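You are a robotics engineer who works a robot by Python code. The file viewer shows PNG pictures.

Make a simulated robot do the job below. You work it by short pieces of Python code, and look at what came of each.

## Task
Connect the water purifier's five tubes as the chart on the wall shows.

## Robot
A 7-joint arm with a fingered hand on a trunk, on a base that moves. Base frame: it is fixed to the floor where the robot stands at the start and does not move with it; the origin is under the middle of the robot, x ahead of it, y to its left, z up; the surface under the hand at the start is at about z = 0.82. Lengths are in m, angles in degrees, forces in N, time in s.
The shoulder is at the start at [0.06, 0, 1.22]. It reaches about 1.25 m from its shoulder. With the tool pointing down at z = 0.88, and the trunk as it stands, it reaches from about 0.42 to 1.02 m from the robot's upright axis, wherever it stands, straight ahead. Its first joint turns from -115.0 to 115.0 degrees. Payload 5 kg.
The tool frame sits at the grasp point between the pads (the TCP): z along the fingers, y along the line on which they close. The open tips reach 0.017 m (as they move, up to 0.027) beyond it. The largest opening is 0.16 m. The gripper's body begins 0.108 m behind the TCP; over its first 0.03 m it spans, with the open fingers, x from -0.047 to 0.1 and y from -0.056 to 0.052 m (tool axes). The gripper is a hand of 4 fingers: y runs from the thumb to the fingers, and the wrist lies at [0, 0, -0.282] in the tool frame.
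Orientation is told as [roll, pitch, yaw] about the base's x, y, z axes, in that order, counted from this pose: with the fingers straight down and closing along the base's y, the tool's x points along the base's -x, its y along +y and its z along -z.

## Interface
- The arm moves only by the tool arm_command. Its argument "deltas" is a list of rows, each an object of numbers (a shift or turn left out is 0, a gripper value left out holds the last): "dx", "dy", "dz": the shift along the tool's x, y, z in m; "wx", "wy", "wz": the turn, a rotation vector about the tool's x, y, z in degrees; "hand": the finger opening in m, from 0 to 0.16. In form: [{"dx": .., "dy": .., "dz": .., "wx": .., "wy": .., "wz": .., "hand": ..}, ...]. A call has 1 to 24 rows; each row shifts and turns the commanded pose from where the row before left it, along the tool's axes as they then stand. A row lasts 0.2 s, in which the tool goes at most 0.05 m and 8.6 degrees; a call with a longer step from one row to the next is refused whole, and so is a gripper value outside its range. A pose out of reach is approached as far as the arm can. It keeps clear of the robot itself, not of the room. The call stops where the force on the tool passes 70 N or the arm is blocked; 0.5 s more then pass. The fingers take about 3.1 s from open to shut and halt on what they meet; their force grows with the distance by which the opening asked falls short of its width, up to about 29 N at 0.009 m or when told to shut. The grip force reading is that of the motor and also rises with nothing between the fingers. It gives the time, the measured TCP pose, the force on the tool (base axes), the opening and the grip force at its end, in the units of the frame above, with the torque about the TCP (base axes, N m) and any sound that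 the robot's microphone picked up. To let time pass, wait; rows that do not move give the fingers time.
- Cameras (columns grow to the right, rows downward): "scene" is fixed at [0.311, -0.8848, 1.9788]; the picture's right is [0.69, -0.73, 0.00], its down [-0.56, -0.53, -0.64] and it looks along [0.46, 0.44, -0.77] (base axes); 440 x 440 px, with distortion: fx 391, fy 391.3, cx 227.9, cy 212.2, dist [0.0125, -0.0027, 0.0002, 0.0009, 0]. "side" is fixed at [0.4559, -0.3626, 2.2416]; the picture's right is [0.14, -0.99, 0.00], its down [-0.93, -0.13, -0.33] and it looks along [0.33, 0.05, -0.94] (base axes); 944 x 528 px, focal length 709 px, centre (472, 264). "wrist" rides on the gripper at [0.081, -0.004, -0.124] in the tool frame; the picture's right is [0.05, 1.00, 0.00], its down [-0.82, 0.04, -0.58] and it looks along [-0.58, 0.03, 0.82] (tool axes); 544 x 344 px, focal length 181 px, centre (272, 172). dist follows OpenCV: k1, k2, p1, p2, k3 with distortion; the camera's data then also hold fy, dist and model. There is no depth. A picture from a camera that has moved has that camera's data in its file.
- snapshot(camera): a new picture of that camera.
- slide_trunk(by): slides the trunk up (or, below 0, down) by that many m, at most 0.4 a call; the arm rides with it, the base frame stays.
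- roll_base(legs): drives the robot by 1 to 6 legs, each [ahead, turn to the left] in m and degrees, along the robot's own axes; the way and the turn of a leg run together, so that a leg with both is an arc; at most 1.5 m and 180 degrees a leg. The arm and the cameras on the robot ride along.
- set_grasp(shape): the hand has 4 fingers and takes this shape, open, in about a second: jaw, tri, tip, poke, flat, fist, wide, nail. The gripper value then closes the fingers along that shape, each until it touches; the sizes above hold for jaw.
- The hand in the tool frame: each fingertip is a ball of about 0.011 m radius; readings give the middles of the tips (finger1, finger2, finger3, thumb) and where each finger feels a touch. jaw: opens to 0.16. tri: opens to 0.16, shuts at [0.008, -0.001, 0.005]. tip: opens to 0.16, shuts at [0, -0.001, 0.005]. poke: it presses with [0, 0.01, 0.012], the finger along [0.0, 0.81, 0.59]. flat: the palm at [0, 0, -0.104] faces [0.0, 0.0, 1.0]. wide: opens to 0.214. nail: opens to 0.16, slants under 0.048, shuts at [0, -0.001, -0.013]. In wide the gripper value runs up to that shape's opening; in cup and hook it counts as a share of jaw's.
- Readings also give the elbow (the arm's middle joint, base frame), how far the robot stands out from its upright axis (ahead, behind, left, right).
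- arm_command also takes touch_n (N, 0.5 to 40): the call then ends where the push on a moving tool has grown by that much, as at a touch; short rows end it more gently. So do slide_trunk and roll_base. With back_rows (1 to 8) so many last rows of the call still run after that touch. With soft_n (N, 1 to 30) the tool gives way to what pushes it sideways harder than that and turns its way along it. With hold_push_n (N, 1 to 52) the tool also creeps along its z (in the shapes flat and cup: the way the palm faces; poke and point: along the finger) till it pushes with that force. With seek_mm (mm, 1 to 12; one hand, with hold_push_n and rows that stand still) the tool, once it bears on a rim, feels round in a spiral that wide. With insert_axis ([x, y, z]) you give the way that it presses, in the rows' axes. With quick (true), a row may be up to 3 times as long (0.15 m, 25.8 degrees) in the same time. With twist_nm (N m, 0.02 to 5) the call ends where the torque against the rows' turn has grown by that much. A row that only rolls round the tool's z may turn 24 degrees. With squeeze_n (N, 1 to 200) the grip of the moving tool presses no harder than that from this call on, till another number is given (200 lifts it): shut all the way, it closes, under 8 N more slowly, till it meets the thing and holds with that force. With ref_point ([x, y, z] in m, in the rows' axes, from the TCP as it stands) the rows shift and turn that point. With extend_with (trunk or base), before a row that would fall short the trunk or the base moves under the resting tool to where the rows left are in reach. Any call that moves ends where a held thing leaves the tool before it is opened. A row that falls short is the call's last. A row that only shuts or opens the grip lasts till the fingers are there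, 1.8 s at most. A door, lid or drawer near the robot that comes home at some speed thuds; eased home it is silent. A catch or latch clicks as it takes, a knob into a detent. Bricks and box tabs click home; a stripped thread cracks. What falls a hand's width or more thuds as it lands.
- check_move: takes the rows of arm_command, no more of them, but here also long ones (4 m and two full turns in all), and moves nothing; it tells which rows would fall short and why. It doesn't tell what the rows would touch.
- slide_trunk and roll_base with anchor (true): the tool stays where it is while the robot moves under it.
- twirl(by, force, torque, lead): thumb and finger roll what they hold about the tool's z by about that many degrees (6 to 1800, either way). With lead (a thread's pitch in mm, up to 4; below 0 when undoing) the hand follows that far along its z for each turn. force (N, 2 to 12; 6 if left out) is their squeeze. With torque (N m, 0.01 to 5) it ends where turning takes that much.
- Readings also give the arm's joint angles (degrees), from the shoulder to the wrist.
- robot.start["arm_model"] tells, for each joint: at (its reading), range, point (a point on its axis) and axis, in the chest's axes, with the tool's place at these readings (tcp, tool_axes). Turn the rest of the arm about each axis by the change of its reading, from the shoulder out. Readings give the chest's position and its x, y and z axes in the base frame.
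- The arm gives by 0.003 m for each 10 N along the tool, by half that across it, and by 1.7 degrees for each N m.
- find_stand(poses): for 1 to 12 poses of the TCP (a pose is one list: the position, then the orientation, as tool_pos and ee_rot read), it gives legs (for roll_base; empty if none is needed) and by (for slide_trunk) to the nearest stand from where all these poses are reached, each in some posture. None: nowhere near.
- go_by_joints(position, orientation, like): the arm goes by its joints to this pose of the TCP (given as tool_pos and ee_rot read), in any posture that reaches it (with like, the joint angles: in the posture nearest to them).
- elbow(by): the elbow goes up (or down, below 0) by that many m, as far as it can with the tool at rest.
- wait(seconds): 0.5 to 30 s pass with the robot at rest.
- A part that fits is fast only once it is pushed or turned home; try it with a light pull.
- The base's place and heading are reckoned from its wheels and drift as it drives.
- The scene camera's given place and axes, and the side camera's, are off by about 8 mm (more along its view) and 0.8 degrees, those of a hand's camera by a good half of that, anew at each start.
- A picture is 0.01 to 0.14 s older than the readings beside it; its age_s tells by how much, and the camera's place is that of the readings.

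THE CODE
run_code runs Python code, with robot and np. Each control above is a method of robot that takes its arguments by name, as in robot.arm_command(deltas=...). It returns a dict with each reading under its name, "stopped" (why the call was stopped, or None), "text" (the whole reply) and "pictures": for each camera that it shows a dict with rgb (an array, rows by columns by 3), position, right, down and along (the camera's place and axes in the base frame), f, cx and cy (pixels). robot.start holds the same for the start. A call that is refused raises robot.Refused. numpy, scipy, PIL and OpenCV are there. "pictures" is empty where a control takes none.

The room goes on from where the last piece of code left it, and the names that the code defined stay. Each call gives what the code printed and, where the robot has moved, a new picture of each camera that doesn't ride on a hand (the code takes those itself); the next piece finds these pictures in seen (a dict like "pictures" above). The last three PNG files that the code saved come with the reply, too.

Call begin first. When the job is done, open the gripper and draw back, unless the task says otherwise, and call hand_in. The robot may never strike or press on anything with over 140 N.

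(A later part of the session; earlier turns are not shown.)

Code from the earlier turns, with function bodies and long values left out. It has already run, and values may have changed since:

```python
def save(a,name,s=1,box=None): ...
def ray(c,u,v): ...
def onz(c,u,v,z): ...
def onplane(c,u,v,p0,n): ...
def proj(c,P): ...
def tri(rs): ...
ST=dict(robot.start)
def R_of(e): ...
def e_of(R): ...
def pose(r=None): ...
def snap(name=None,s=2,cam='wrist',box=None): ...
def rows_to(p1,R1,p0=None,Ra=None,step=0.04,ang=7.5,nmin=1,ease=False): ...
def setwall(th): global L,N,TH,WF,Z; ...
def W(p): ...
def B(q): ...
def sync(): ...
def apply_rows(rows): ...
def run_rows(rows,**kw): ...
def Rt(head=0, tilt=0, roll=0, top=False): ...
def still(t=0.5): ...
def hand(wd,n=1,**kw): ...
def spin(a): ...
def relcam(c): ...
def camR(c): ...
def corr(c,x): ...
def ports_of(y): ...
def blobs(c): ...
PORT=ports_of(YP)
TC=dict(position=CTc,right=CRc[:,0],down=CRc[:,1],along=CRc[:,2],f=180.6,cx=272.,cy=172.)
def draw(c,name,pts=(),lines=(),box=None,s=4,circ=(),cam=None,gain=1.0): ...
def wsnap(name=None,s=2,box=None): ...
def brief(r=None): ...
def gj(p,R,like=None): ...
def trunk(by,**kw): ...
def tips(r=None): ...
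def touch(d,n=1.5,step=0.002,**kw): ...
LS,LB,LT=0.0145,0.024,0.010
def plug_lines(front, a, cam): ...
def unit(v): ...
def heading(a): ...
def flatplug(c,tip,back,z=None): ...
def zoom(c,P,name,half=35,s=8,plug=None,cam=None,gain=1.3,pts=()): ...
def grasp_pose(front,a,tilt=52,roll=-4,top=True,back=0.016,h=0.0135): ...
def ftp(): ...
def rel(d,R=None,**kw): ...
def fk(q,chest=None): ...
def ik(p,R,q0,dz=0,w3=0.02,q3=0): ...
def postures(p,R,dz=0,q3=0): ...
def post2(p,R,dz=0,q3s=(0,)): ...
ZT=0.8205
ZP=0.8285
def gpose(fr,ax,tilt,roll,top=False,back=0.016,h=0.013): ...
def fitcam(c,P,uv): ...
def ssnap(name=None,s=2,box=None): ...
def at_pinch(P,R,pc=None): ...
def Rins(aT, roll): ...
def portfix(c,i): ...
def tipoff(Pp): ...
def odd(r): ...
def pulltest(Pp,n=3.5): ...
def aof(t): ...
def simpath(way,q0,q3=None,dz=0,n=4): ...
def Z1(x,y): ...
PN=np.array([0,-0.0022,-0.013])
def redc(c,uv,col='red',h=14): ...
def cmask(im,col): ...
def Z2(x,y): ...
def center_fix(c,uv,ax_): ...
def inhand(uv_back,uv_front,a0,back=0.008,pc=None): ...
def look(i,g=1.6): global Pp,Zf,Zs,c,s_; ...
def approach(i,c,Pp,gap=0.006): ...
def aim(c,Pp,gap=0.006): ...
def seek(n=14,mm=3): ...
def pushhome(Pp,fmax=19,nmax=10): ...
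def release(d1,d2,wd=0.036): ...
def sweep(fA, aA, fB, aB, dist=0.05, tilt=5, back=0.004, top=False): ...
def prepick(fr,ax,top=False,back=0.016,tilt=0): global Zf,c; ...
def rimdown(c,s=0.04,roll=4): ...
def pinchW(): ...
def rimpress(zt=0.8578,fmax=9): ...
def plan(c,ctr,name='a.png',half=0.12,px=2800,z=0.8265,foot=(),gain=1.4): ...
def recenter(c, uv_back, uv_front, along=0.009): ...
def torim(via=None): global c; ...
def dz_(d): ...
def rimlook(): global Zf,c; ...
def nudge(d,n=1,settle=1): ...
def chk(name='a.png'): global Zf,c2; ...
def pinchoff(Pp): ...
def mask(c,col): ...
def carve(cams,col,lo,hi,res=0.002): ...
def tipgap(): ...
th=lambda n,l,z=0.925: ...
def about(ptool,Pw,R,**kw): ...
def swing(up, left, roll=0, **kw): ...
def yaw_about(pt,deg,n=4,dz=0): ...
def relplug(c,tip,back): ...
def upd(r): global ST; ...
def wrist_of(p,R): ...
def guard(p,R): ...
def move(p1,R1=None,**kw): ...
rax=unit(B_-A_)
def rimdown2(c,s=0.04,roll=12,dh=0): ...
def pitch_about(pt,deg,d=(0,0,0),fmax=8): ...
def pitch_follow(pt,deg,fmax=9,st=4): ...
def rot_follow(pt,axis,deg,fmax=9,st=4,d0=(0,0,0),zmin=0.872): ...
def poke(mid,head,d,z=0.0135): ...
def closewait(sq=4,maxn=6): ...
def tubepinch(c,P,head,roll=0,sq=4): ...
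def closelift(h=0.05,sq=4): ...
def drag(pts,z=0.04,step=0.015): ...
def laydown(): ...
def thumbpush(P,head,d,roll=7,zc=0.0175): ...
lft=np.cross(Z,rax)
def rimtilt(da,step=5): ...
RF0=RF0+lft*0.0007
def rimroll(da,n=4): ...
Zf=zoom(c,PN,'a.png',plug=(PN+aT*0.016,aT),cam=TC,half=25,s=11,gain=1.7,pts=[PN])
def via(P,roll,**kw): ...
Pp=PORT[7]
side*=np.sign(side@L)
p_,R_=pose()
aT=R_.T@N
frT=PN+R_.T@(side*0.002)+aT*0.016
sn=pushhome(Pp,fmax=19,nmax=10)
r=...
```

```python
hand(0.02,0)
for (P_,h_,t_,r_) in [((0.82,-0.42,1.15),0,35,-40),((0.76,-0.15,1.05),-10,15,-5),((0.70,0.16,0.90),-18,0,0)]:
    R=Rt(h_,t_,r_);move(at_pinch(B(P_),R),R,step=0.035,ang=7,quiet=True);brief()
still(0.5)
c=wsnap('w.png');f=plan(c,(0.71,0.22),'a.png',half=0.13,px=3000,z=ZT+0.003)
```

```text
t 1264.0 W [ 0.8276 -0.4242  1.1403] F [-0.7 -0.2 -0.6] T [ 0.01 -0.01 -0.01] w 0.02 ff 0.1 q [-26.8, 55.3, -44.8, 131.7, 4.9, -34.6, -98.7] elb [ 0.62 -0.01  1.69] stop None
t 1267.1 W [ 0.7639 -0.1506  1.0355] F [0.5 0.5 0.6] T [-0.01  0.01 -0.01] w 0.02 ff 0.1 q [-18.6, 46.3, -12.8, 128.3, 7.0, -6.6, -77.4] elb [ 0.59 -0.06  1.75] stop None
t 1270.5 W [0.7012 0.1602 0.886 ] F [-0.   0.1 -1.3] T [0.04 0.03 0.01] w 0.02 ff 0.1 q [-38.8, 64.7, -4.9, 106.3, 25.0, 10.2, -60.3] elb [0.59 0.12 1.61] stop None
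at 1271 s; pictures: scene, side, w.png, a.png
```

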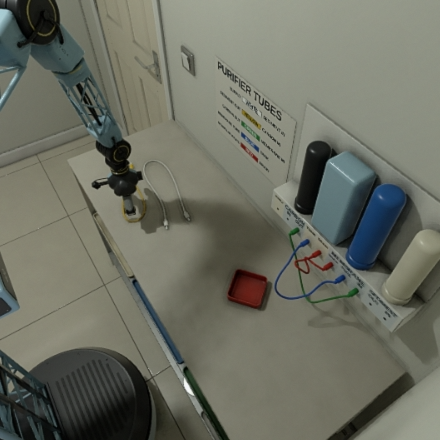

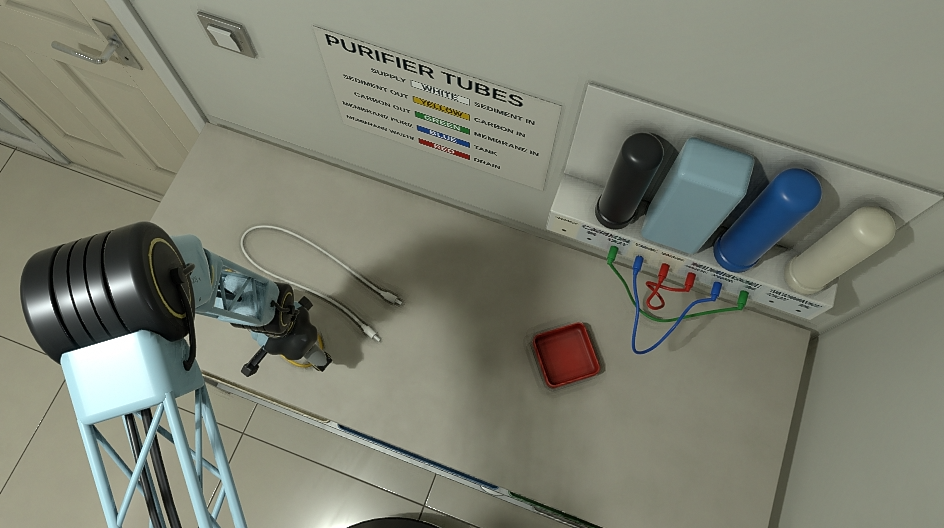

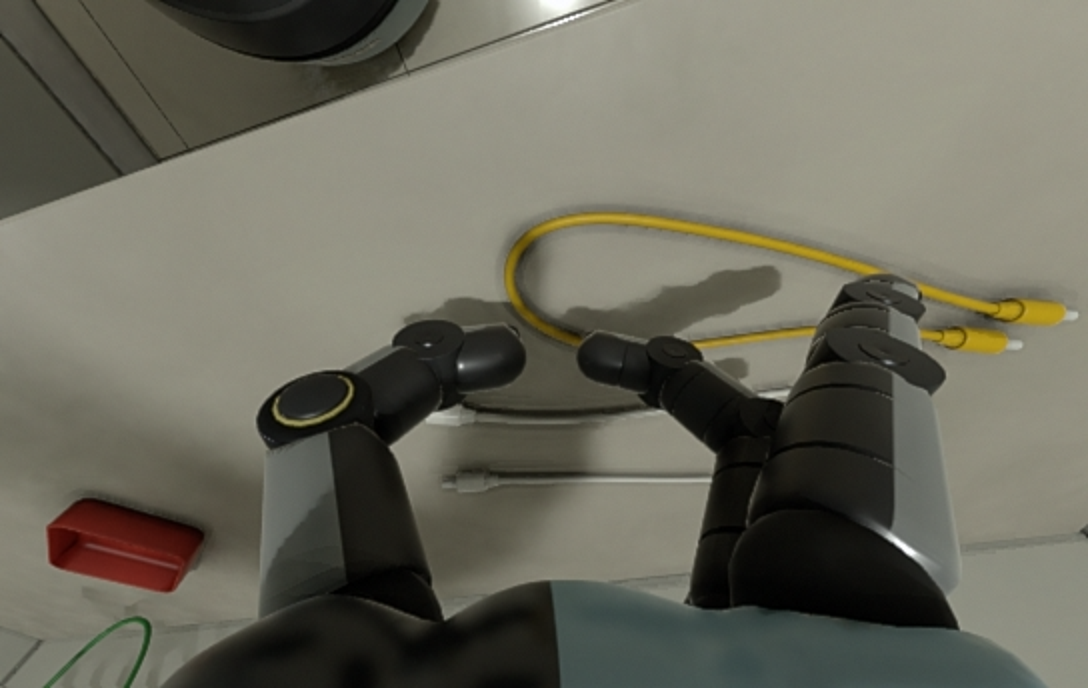

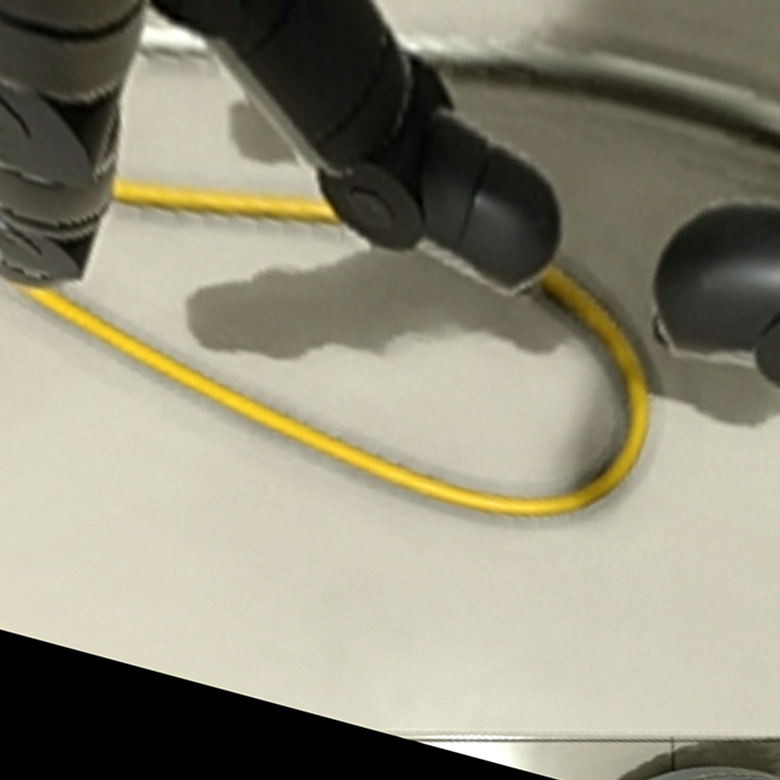

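```python
ok=tubepinch(c,f(638,410),0);print(ok)
if ok:
    ok=drag([(0.68,0.0,-5),(0.73,-0.10,5),(0.80,-0.18,5),(0.77,-0.27,-20),(0.72,-0.37,-30),(0.665,-0.49,-30)],z=0.035)
s=ssnap();f=plan(s,(0.8,-0.25),'a.png',half=0.28,px=1600,gain=1.3)
```

```text
True [0.8312 0.8309 0.833  0.8328] None
closing [22.3, 22.3] ff 3.8 [0.1 1.6 3.8]
gap 22.3 [-0.2  0.7 -0.2]
True
22.3 [-20.3, 68.0, 0.5, 115.5, 8.7, -3.3, -73.7]
22.3 [-8.2, 68.1, 0.0, 112.3, -3.9, -0.1, -83.3]
22.3 [1.5, 69.1, 1.2, 103.5, -9.1, 7.9, -87.4]
22.3 [9.8, 68.7, 0.1, 106.5, -1.9, 4.9, -78.4]
22.3 [21.6, 68.3, 0.2, 109.3, -3.6, 2.6, -78.5]
22.3 [35.8, 68.3, 0.8, 108.1, -11.4, 3.8, -84.8]
at 1293 s; pictures: scene, side, a.png
```

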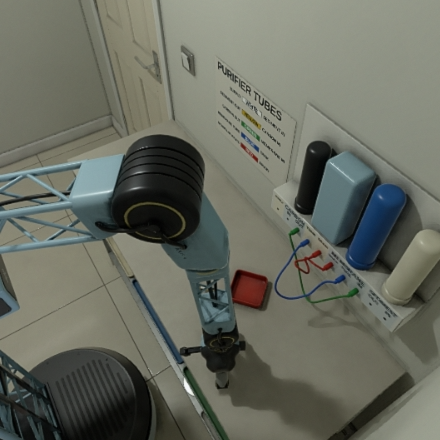

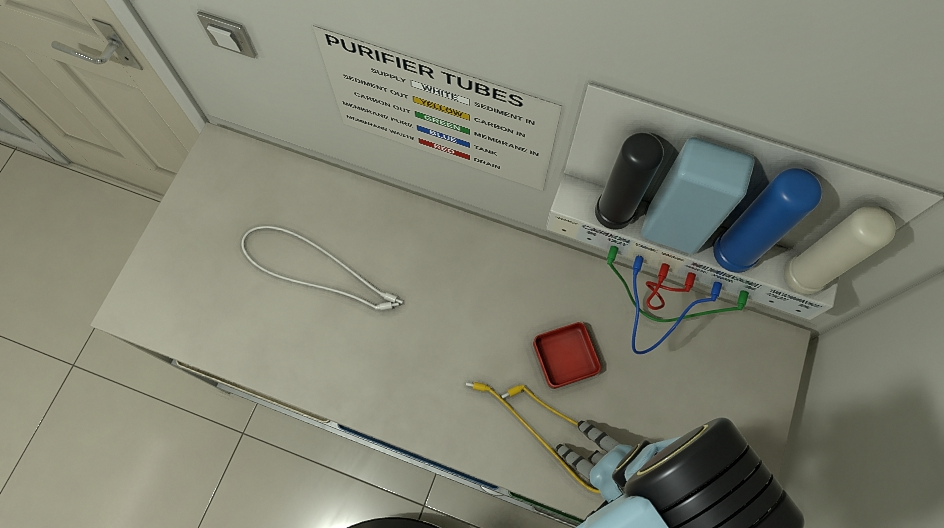

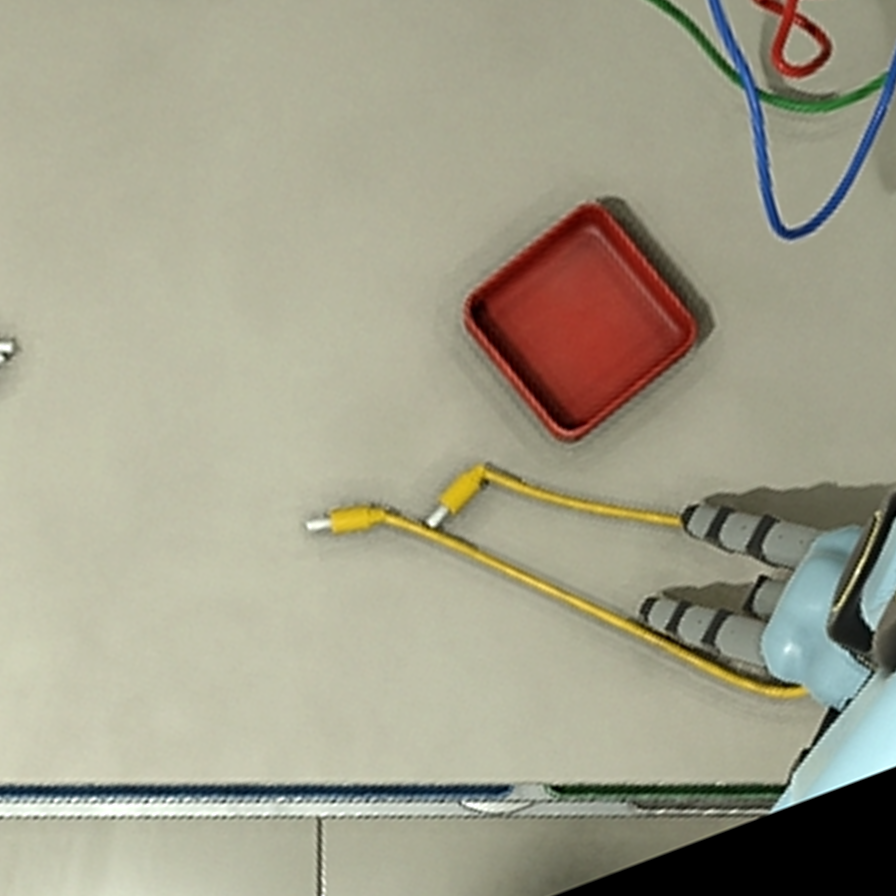

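```python
laydown();hand(0.028,0)
R=Rt(30,0,0);move(at_pinch(B((0.76,-0.22,1.0)),R),R,quiet=True);brief()
R=Rt(98,0,0);p=at_pinch(B((0.76,-0.19,1.0)),R)
q0=np.array(ST['joint angles']);q1,e,_=ik(p,R,np.array([-20,58,-30,113,-110,-30,-60.]),w3=0.5,q3=-30);print(q1.round(0),e)
ft=np.array(ST['fingertips'])
for a in np.linspace(0,1,5):
    pp,RR,PP=fk(q0+(q1-q0)*a);print(W(pp).round(3),W(pp+ft@RR.T)[:,2].min().round(3),W(pp+ft@RR.T)[:,0].max().round(3))
gj(p,R,like=q1)
move(at_pinch(B((0.76,-0.185,ZT+0.065)),R),R,step=0.025,settle=3)
c=wsnap('w.png');f=plan(c,(0.76,-0.23),'a.png',half=0.13,px=3000,z=ZP)
```

```text
t 1301.0 W [ 0.76   -0.2157  0.9861] F [-0.3  0.  -0.1] T [-0.03  0.    0.  ] w 0.0253 ff 0.0 q [9.8, 52.1, 6.2, 117.9, -27.9, 11.5, -98.5] elb [ 0.63 -0.24  1.71] stop None
[ -24.   57.  -30.  118. -107.  -26.  -73.] 2.713793942802899e-13
[ 0.759 -0.216  0.987] 0.999 0.773
[ 0.788 -0.229  0.975] 0.97 0.806
[ 0.803 -0.218  0.972] 0.961 0.825
[ 0.793 -0.198  0.975] 0.97 0.817
[ 0.758 -0.19   0.987] 0.999 0.785
t 1304.5 W [ 0.7581 -0.1901  0.9861] F [0.3 0.4 0.9] T [-0.02  0.04 -0.02] w 0.0253 ff 0.1 q [-23.5, 57.3, -29.6, 118.4, -107.0, -25.6, -73.1] elb [ 0.63 -0.02  1.68] stop None
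t 1306.3 W [ 0.7564 -0.183   0.8715] F [ 0.7  0.2 -0.5] T [ 0.01  0.01 -0.02] w 0.0253 ff 0.0 q [-17.0, 68.1, -20.2, 111.8, -94.1, -18.8, -84.6] elb [ 0.68 -0.05  1.59] stop None
   err [-0.0014  0.0023 -0.001 ] 0.08
at 1306 s; pictures: scene, side, w.png, a.png
```

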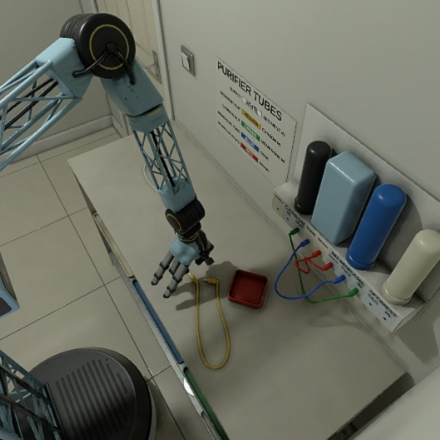

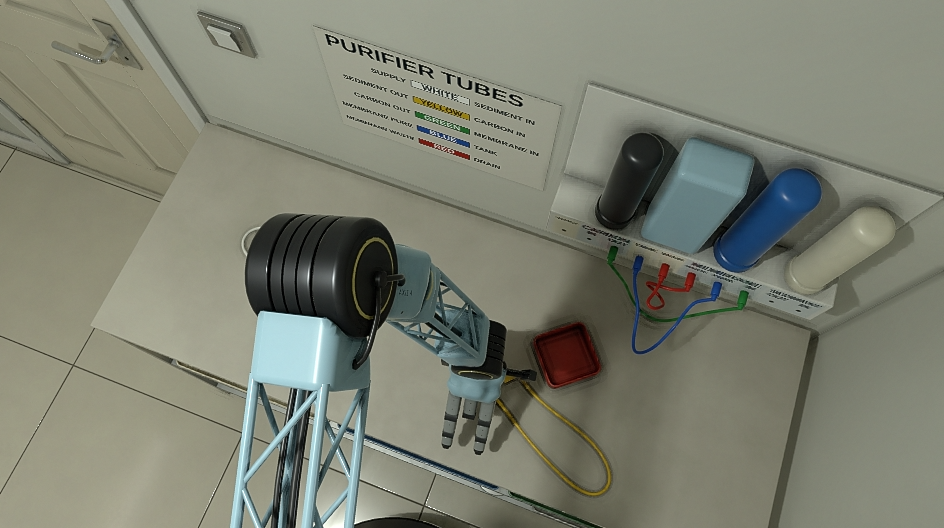

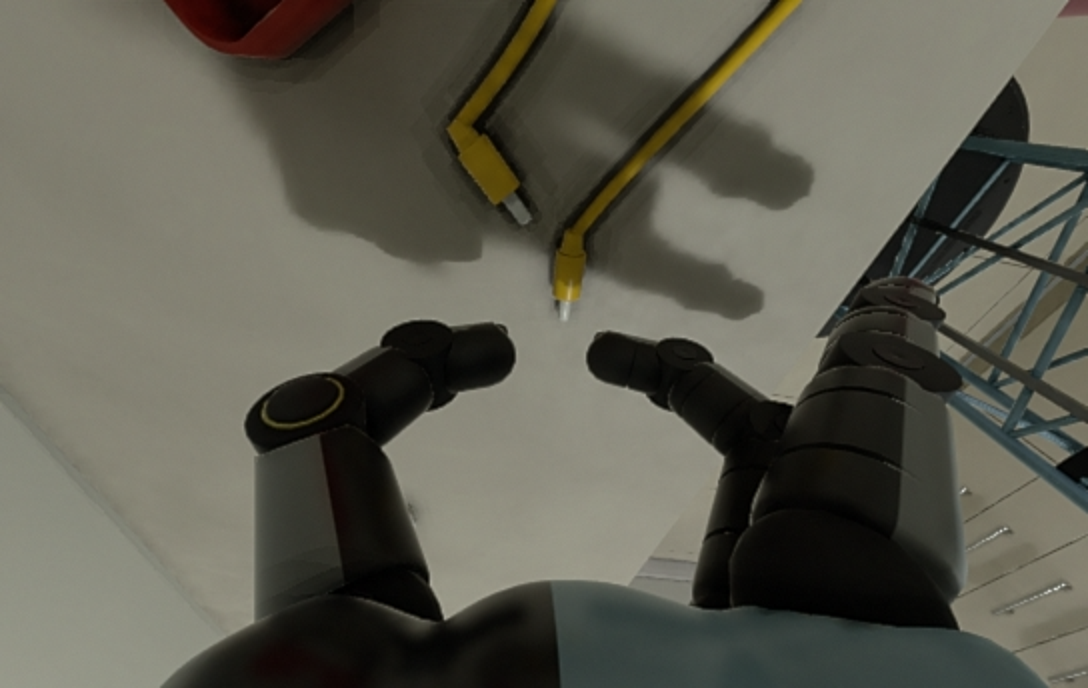

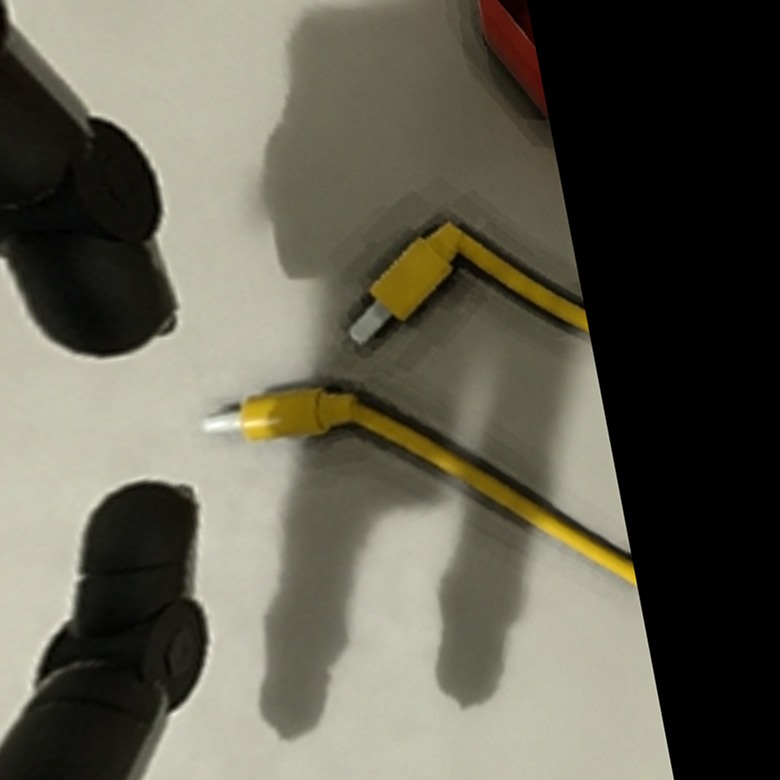

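```python
T_,K_=f(203,426),f(320,410);ax=unit(T_-K_);fr=(T_+K_)/2+ax*((LS+LB)/2-LS);print(W(fr),heading(ax),np.linalg.norm(T_-K_))
prepick(fr,ax,back=0.016);brief()
```

```text
[ 0.75   -0.1825  0.8285] 97.78701795463263 0.039362983175115704
True [0.8322 0.8312 0.8344 0.8325] [None, None, None, [-0.0001, -0.023, -0.0016]]
a.png origin (np.int64(246), np.int64(156)) scale 10
t 1310.8 W [ 0.7523 -0.2007  0.8194] F [0.7 0.2 1.2] T [ 0.02 -0.01  0.01] w 0.0258 ff 0.1 q [-13.5, 73.6, -17.9, 108.3, -86.1, -17.2, -93.9] elb [ 0.7  -0.07  1.54] stop stopped in row 14: the force on the tool changed by as much as was asked; the commanded pose now lies on the row's line, as far along as the tool got
at 1311 s; pictures: scene, side, a.png
```

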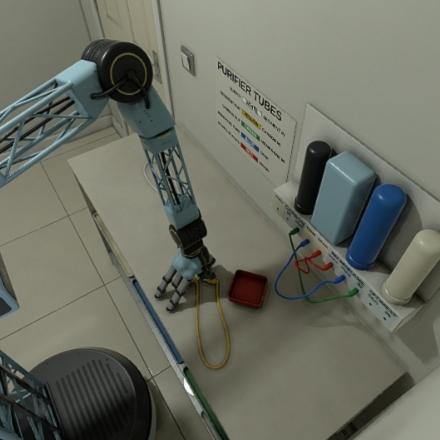

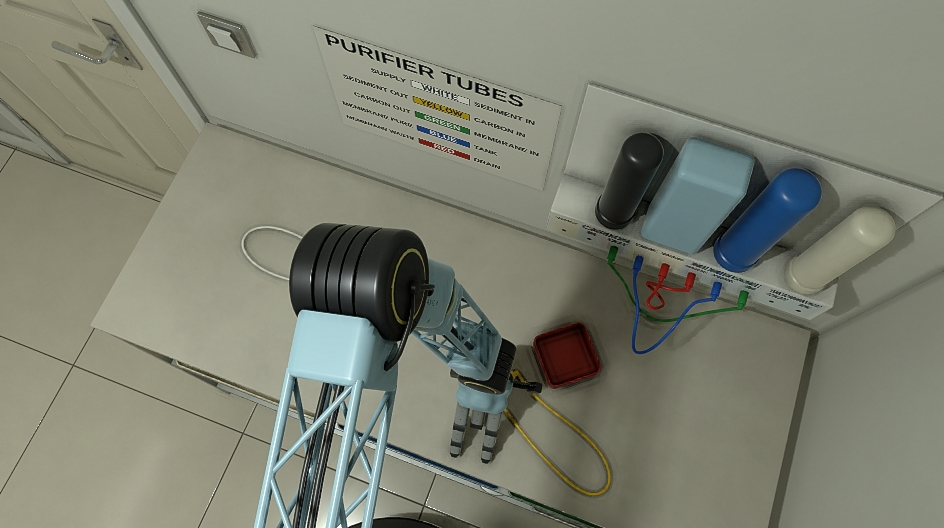

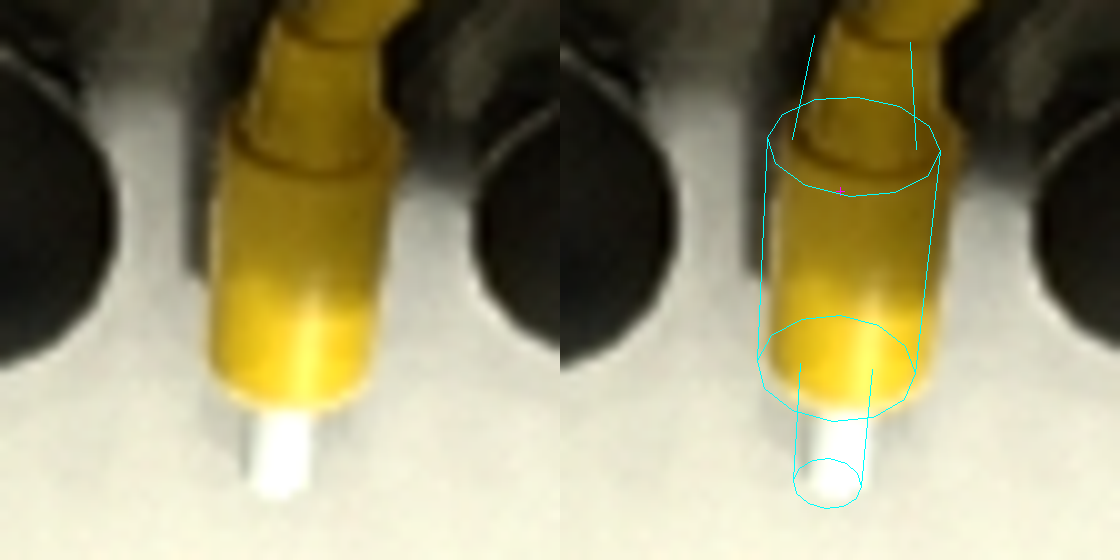

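```python
recenter(c,Zf(315,135),Zf(290,360),along=0.007)
if closelift(0.04):
    R=Rt(65,0,6)
    r=move(at_pinch(B((0.80,-0.235,0.877)),R),R,step=0.012,ang=6,settle=0,quiet=True);ftp()
    if not r['stopped']:
        R=Rt(heading(rax),0,12)
        r=move(at_pinch(RF0+rax*0.04+Z*0.028,R),R,step=0.012,ang=6,settle=2);ftp()
    c=wsnap('w.png');draw(c,'a.png',lines=[(RF0,RF0+rax*0.07)],box=(210,60,350,220),s=6,gain=1.7)
```

```text
shift [-0.0022 -0.0002  0.    ] len 0.024162937788907737
True [0.8321 0.8309 0.8343 0.8322]
closing [38.3, 33.3] ff 3.8 [-1.7 -0.3  5. ]
   w 0.0097 ff 3.8 [[0.0299, 0.1184, -0.0087], [-0.0002, 0.0138, -0.0119], [-0.0301, 0.117, -0.009], [-0.0007, -0.0194, -0.0139]] [[0.0301, 0.1178, -0.0007], [-0.0003, 0.0059, -0.0096], [-0.0306, 0.1166, 0.0004], [-0.0006, -0.0093, -0.0105]]
   w 0.0096 ff 4.2 [[0.0312, 0.1054, -0.0008], [-0.0002, 0.0138, -0.0119], [-0.0295, 0.1062, -0.0004], [-0.0007, -0.0194, -0.0139]] [None, [-0.0002, 0.0043, -0.0101], None, [-0.0001, -0.0097, -0.0107]]
   w 0.0094 ff 4.1 [[0.0312, 0.1054, -0.0008], [-0.0002, 0.0138, -0.0119], [-0.0295, 0.1062, -0.0004], [-0.0007, -0.0194, -0.0139]] [None, [0.0005, 0.0052, -0.0107], None, [0.0, -0.0088, -0.0112]]
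t 1319.0 W [ 0.8414 -0.2834  0.8645] F [ 0.7  0.1 -0.7] T [ 0.    0.   -0.03] w 0.0094 ff 3.8 q [-13.0, 79.7, -36.9, 89.7, -110.3, -50.0, -9.9] elb [ 0.71 -0.08  1.49] stop None
   err [ 0.0015  0.0019 -0.0018] 0.22
   w 0.0094 ff 3.8 [[0.0312, 0.1054, -0.0008], [-0.0002, 0.0138, -0.0119], [-0.0295, 0.1062, -0.0004], [-0.0007, -0.0194, -0.0139]] [None, [0.0005, 0.0048, -0.0099], None, [0.0002, -0.0088, -0.0113]]
at 1319 s; pictures: scene, side, w.png, a.png
```

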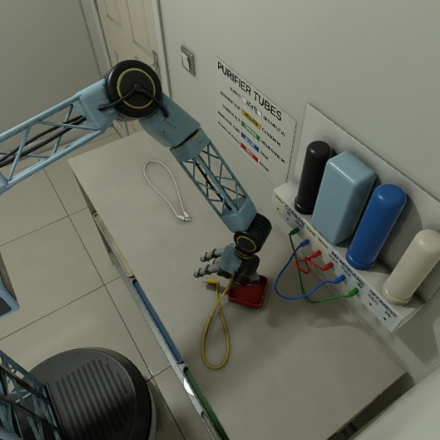

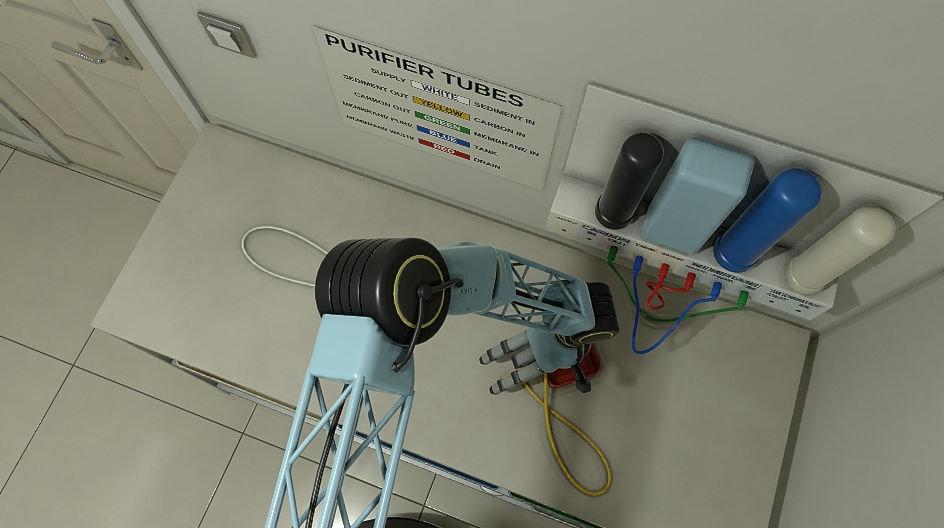

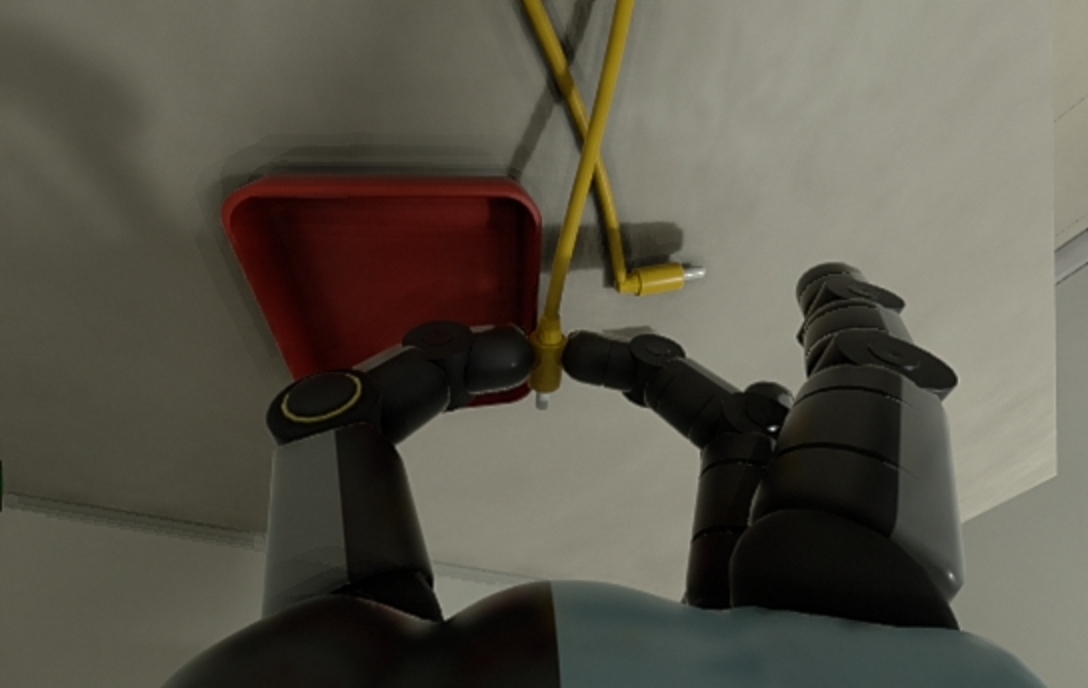

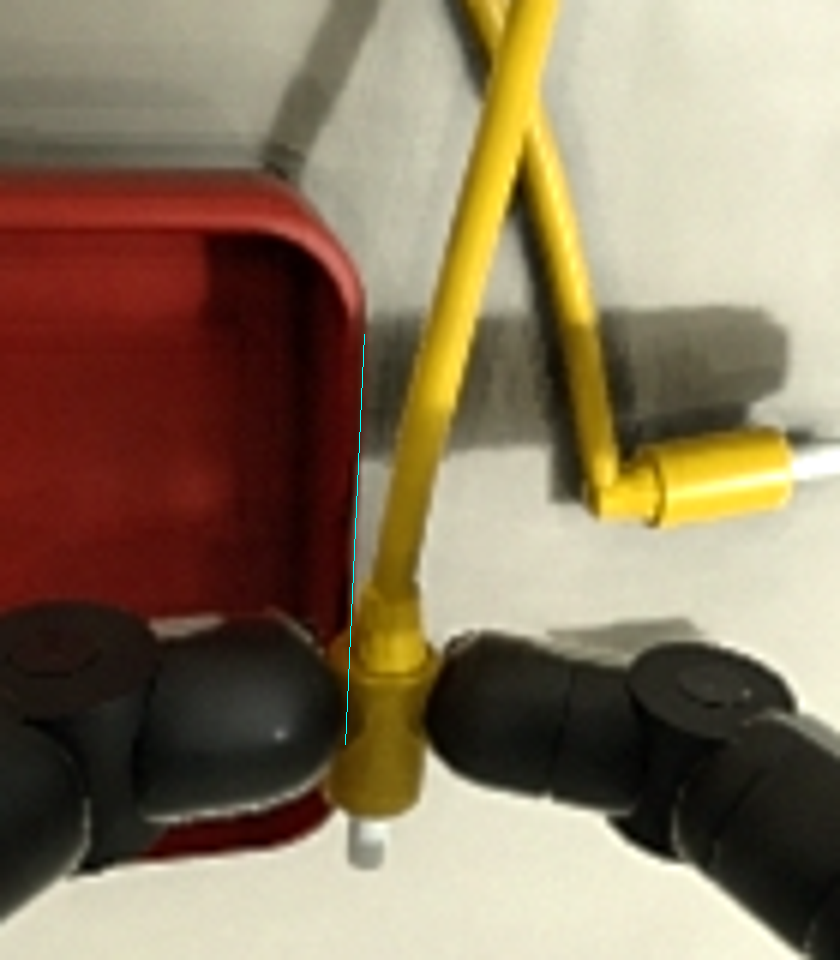

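```python
RF0=RF0-lft*0.0009
rimdown2(c,s=0.04,roll=12)
run_rows([{}],squeeze_n=1.5)
dz_(-0.002);rimtilt(-20);print(pinchW()[2])
if pinchW()[2]>0.8588: dz_(-0.0007)
rimtilt(-15);print(pinchW()[2])
rimlook()
```

```text
True lat 0.0002 z 0.8573
   w 0.0095 ff 3.8 [[0.0312, 0.1054, -0.0008], [-0.0002, 0.0138, -0.0119], [-0.0295, 0.1062, -0.0004], [-0.0007, -0.0194, -0.0139]] [None, [-0.0002, 0.0055, -0.01], None, [-0.0002, -0.0094, -0.0113]]
   tilt 12.7 z 0.8613 F [0.1 0.1 2.9] 0.01 [-9.6, 79.6, -33.6, 90.8, -105.0, -47.4, -16.6] elb l -0.11
   tilt 15.3 z 0.8616 F [ 0.2 -0.1  3.1] 0.0101 [-6.6, 78.3, -30.8, 92.7, -100.3, -46.2, -23.2] elb l -0.14
   tilt 19.0 z 0.8598 F [ 0.9 -0.2  3.6] 0.0101 [-3.2, 77.3, -27.7, 94.6, -94.8, -45.8, -31.0] elb l -0.16
   tilt 23.0 z 0.8604 F [-0.3 -0.1  2.2] 0.0101 [-0.1, 76.8, -25.3, 95.9, -90.1, -46.5, -37.7] elb l -0.19
   w 0.0101 ff 1.9 [[0.0303, 0.1191, -0.0096], [-0.0002, 0.0138, -0.0119], [-0.03, 0.1165, -0.0088], [0.0002, -0.0195, -0.0137]] [None, [0.0015, 0.0058, -0.0112], None, [-0.0002, -0.0094, -0.0116]]
0.8604044946485565
   tilt 27.4 z 0.8607 F [-0.2 -0.5  3. ] 0.0104 [2.9, 76.6, -23.0, 97.3, -84.8, -47.9, -44.8] elb l -0.21
   tilt 31.6 z 0.8596 F [-0.4 -0.5  1.8] 0.0103 [5.7, 76.9, -21.2, 98.0, -81.0, -50.3, -50.6] elb l -0.24
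   tilt 36.6 z 0.8593 F [-0.2 -0.   1.3] 0.0103 [8.5, 77.6, -19.4, 98.6, -77.5, -53.4, -55.8] elb l -0.26
   w 0.0102 ff 1.7 [[0.0303, 0.1191, -0.0096], [-0.0002, 0.0138, -0.0119], [-0.03, 0.1165, -0.0088], [0.0, -0.0197, -0.0129]] [None, [0.0009, 0.0058, -0.0106], None, [0.0011, -0.0097, -0.0112]]
0.8593775362577908
b.png origin (np.int64(248), np.int64(154)) scale 11
at 1330 s; pictures: scene, side, b.png
```

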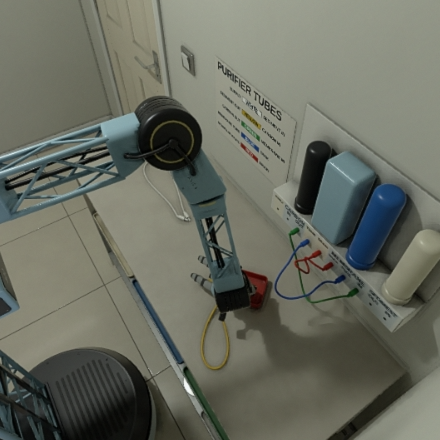

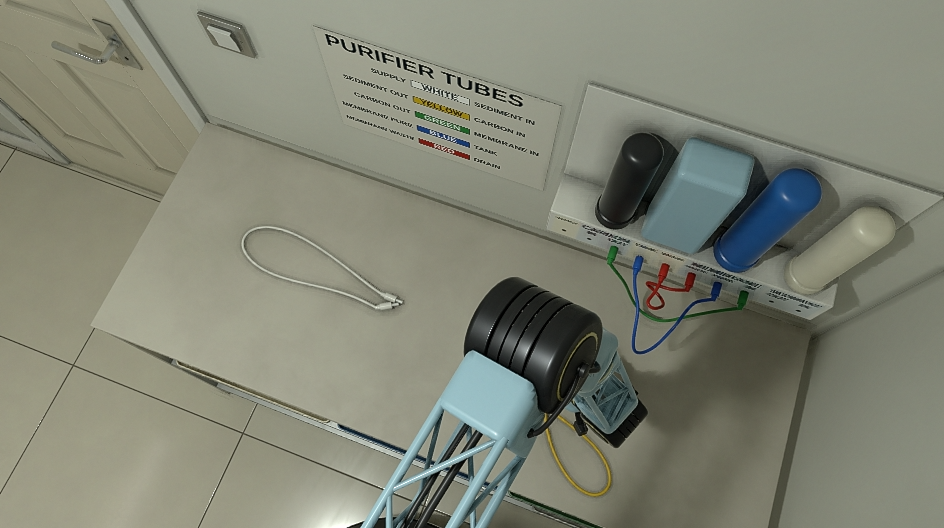

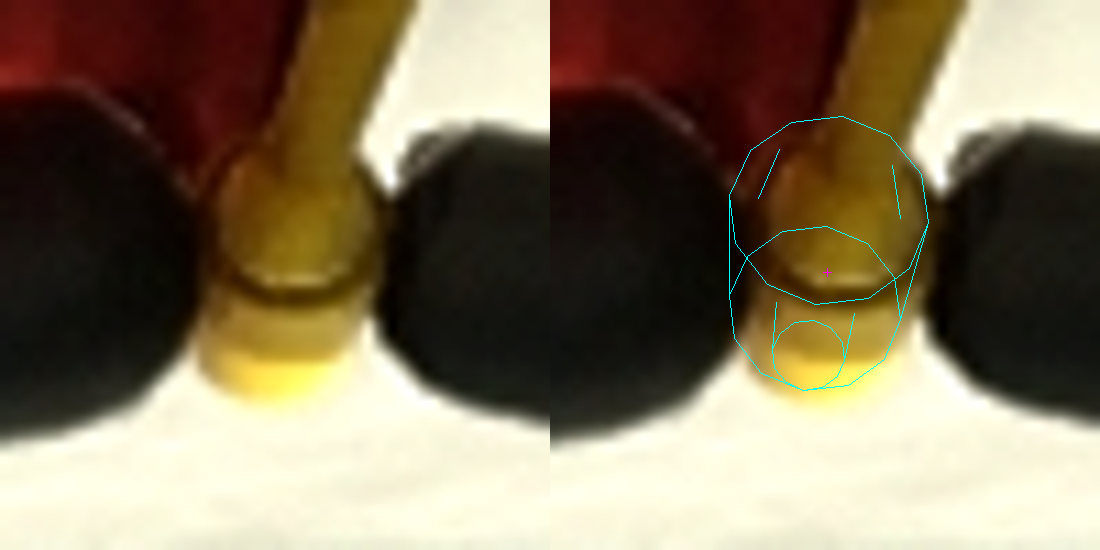

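```python
dz_(-0.0012);rimtilt(-6,step=3);print(pinchW()[2])
dz_(-0.001);rimtilt(-6,step=3);print(pinchW()[2])
rimlook()
```

```text
tilt 39.5 z 0.8591 F [0.  0.  2.6] 0.0103 [10.0, 78.2, -18.4, 98.7, -75.6, -55.3, -58.8] elb l -0.27
   tilt 42.2 z 0.8585 F [-0.1  0.7  4. ] 0.0104 [11.6, 78.9, -17.5, 98.6, -74.2, -57.4, -61.1] elb l -0.28
   w 0.0104 ff 1.5 [[0.0303, 0.1191, -0.0096], [-0.0004, 0.0156, -0.0117], [-0.03, 0.1165, -0.0088], [0.0, -0.0197, -0.0129]] [None, [0.0008, 0.0059, -0.0116], None, [-0.0001, -0.0084, -0.0122]]
0.858478544115601
   tilt 44.8 z 0.8578 F [0.4 0.4 0.5] 0.0102 [13.0, 79.7, -16.5, 98.6, -72.5, -59.4, -63.6] elb l -0.30
   tilt 47.9 z 0.8574 F [0.5 0.2 2.1] 0.0102 [14.6, 80.6, -15.6, 98.3, -71.8, -61.8, -65.5] elb l -0.31
   w 0.0102 ff 1.2 [[0.0303, 0.1191, -0.0096], [-0.0004, 0.0156, -0.0117], [-0.03, 0.1165, -0.0088], [0.0, -0.0197, -0.0129]] [None, [0.0006, 0.0065, -0.0116], None, [0.0, -0.0096, -0.013]]
0.8570264076397069
b.png origin (np.int64(248), np.int64(154)) scale 11
at 1335 s; pictures: scene, side, b.png
```

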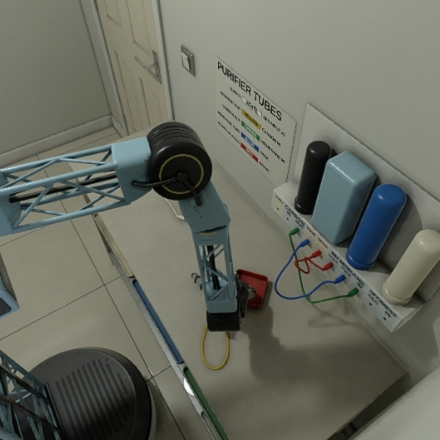

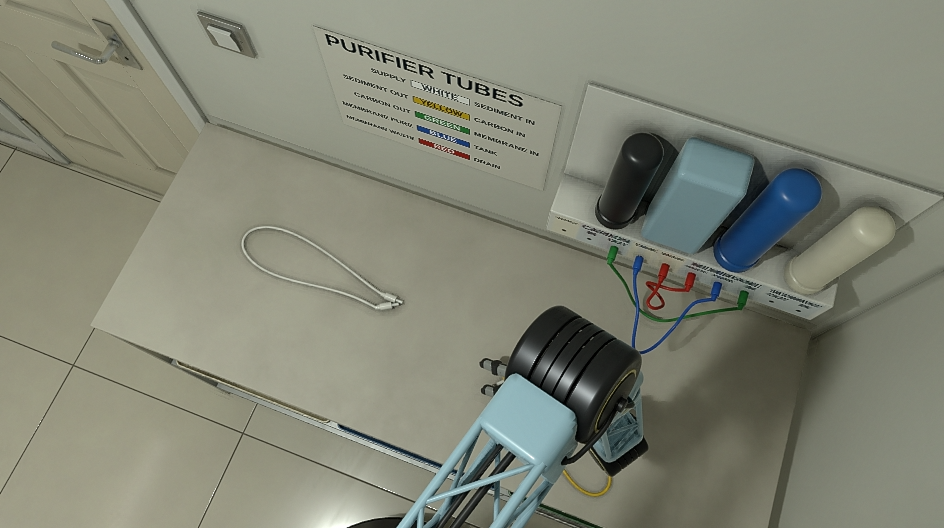

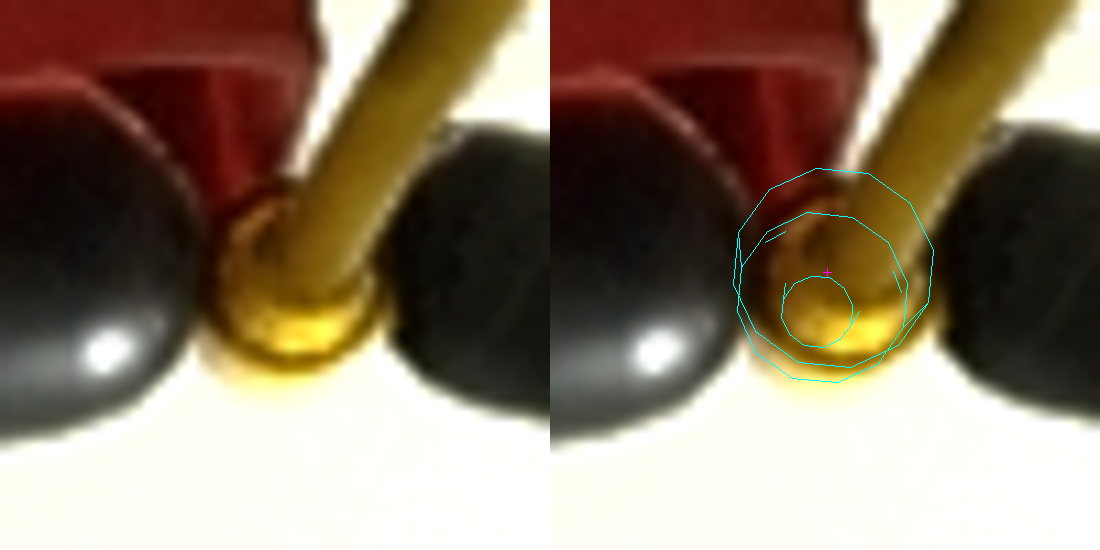

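```python
run_rows([{},{}],squeeze_n=18);ftp()
rel((0,0.01,0.05),step=0.012,quiet=True)
aT=aof(45);frT=PN+aT*0.016;tipT=frT+aT*LS
via((0.84,-0.24,1.0),-10)
via((0.88,-0.24,1.05),-45)
c=wsnap('w.png');Zf=zoom(c,PN,'a.png',plug=(frT,aT),cam=TC,half=25,s=11,gain=1.3,pts=[PN])
```

```text
w 0.0085 ff 17.8 [[0.0298, 0.1063, -0.0016], [0.0004, 0.0127, -0.0125], [-0.0296, 0.1068, -0.0033], [-0.0005, -0.019, -0.0134]] [None, [0.0004, 0.0062, -0.0131], None, [-0.0004, -0.0085, -0.0124]]
t 1340.2 W [ 0.8486 -0.2389  0.9879] F [-1.2 -0.1 -0.4] T [-0.    0.01  0.01] w 0.0084 ff 18.2 q [-11.0, 62.5, -15.0, 127.4, 0.6, -53.2, -85.6] elb [ 0.68 -0.09  1.64] stop None
t 1342.4 W [ 0.8907 -0.2447  1.041 ] F [-0.3  0.5  0.1] T [ 0.03 -0.    0.  ] w 0.0084 ff 17.7 q [-38.5, 69.0, -31.8, 121.8, 38.4, -41.5, -113.2] elb [0.61 0.11 1.58] stop None
a.png origin (np.int64(248), np.int64(154)) scale 11
at 1342 s; pictures: scene, side, w.png, a.png
```

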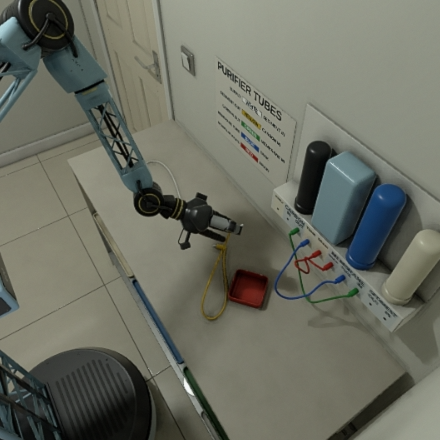

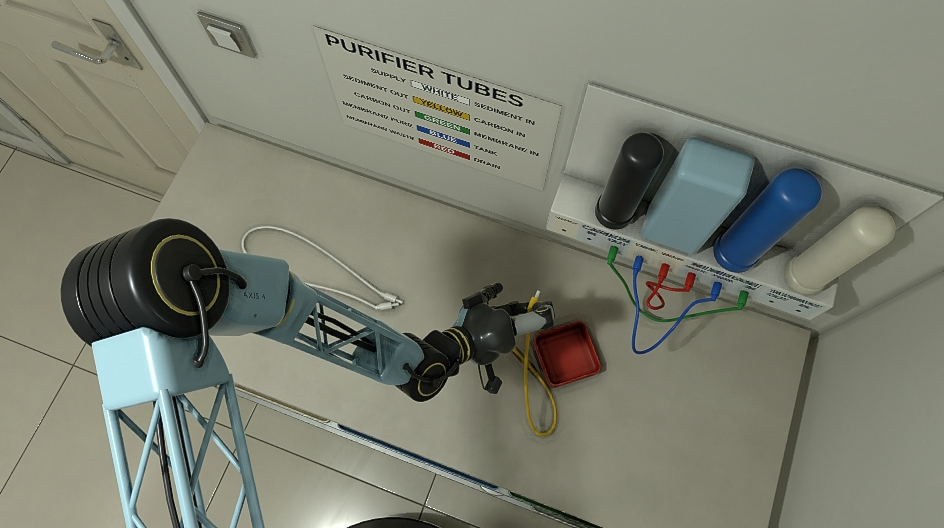

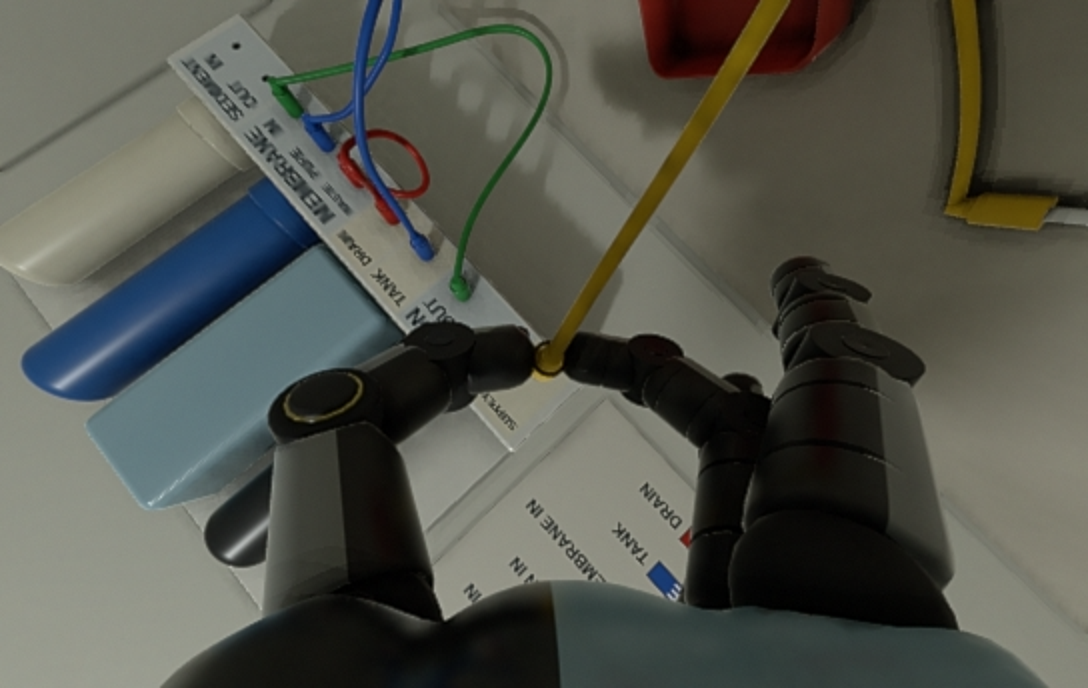

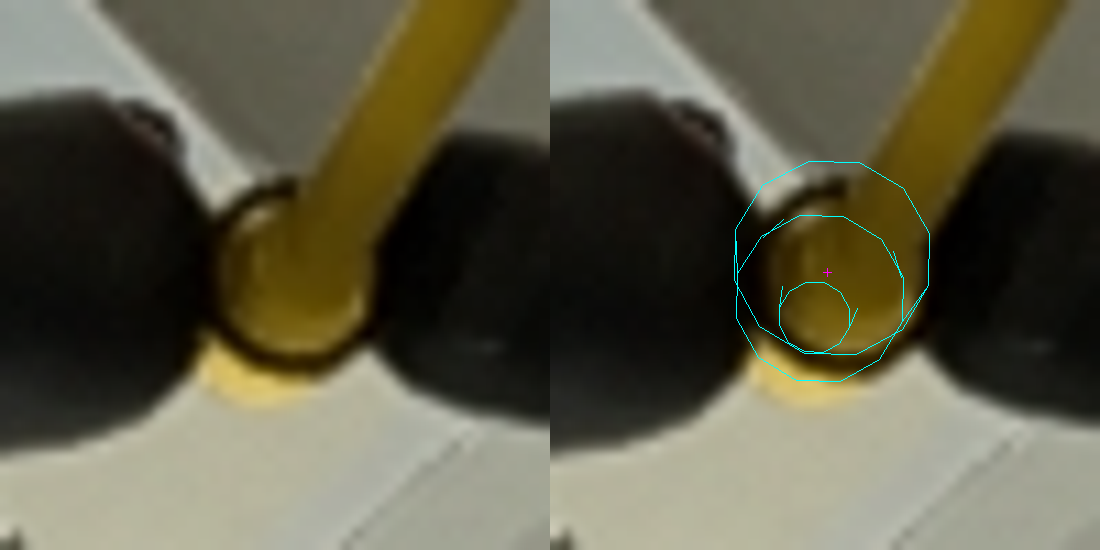

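```python
frT,aT=inhand(Zf(293,278),Zf(275,326),aT,back=0.007);tipT=frT+aT*LS
Pp=PORT[1];R2=Rins(aT,-62)
move(Pp-N*0.06+L*0.02-R2@tipT,R2,step=0.015,ang=5)
move(Pp-N*0.02-R2@tipT,R2,step=0.01,settle=3);ftp()
look(1,g=1.3)
```

```text
front [-0.0135 -0.0017 -0.0026] axis [-0.7322 -0.0144  0.6809] t=42.9
t 1344.2 W [ 0.9592 -0.282   1.0395] F [ 0.4 -0.6 -0.4] T [-0.03 -0.02  0.  ] w 0.0084 ff 17.8 q [-44.7, 81.9, -42.8, 108.5, 58.9, -31.1, -133.5] elb [0.59 0.16 1.48] stop None
   err [0.0002 0.0005 0.0003] 0.41
t 1345.8 W [ 0.9988 -0.3034  1.038 ] F [-0.6 -0.1  0.7] T [-0.01 -0.01 -0.03] w 0.0084 ff 17.5 q [-41.5, 83.4, -44.7, 103.2, 58.4, -28.5, -135.1] elb [0.61 0.14 1.47] stop None
   err [-0.0001 -0.0009 -0.0012] 0.41
   w 0.0084 ff 17.5 [[0.0303, 0.0977, 0.0036], [0.0004, 0.0127, -0.0125], [-0.0302, 0.0941, 0.0037], [-0.0001, -0.0183, -0.0135]] [None, [0.0001, 0.006, -0.0131], None, [0.0006, -0.0084, -0.0133]]
ports [(0, [0.2, -2.0]), (1, [2.8, -0.6])]
tip-port [-18.4  -3.   -2.6]
a.png origin (np.int64(248), np.int64(154)) scale 11
c.png origin (np.int64(561), np.int64(223)) scale 9
at 1346 s; pictures: scene, side, b.png, a.png, c.png
```

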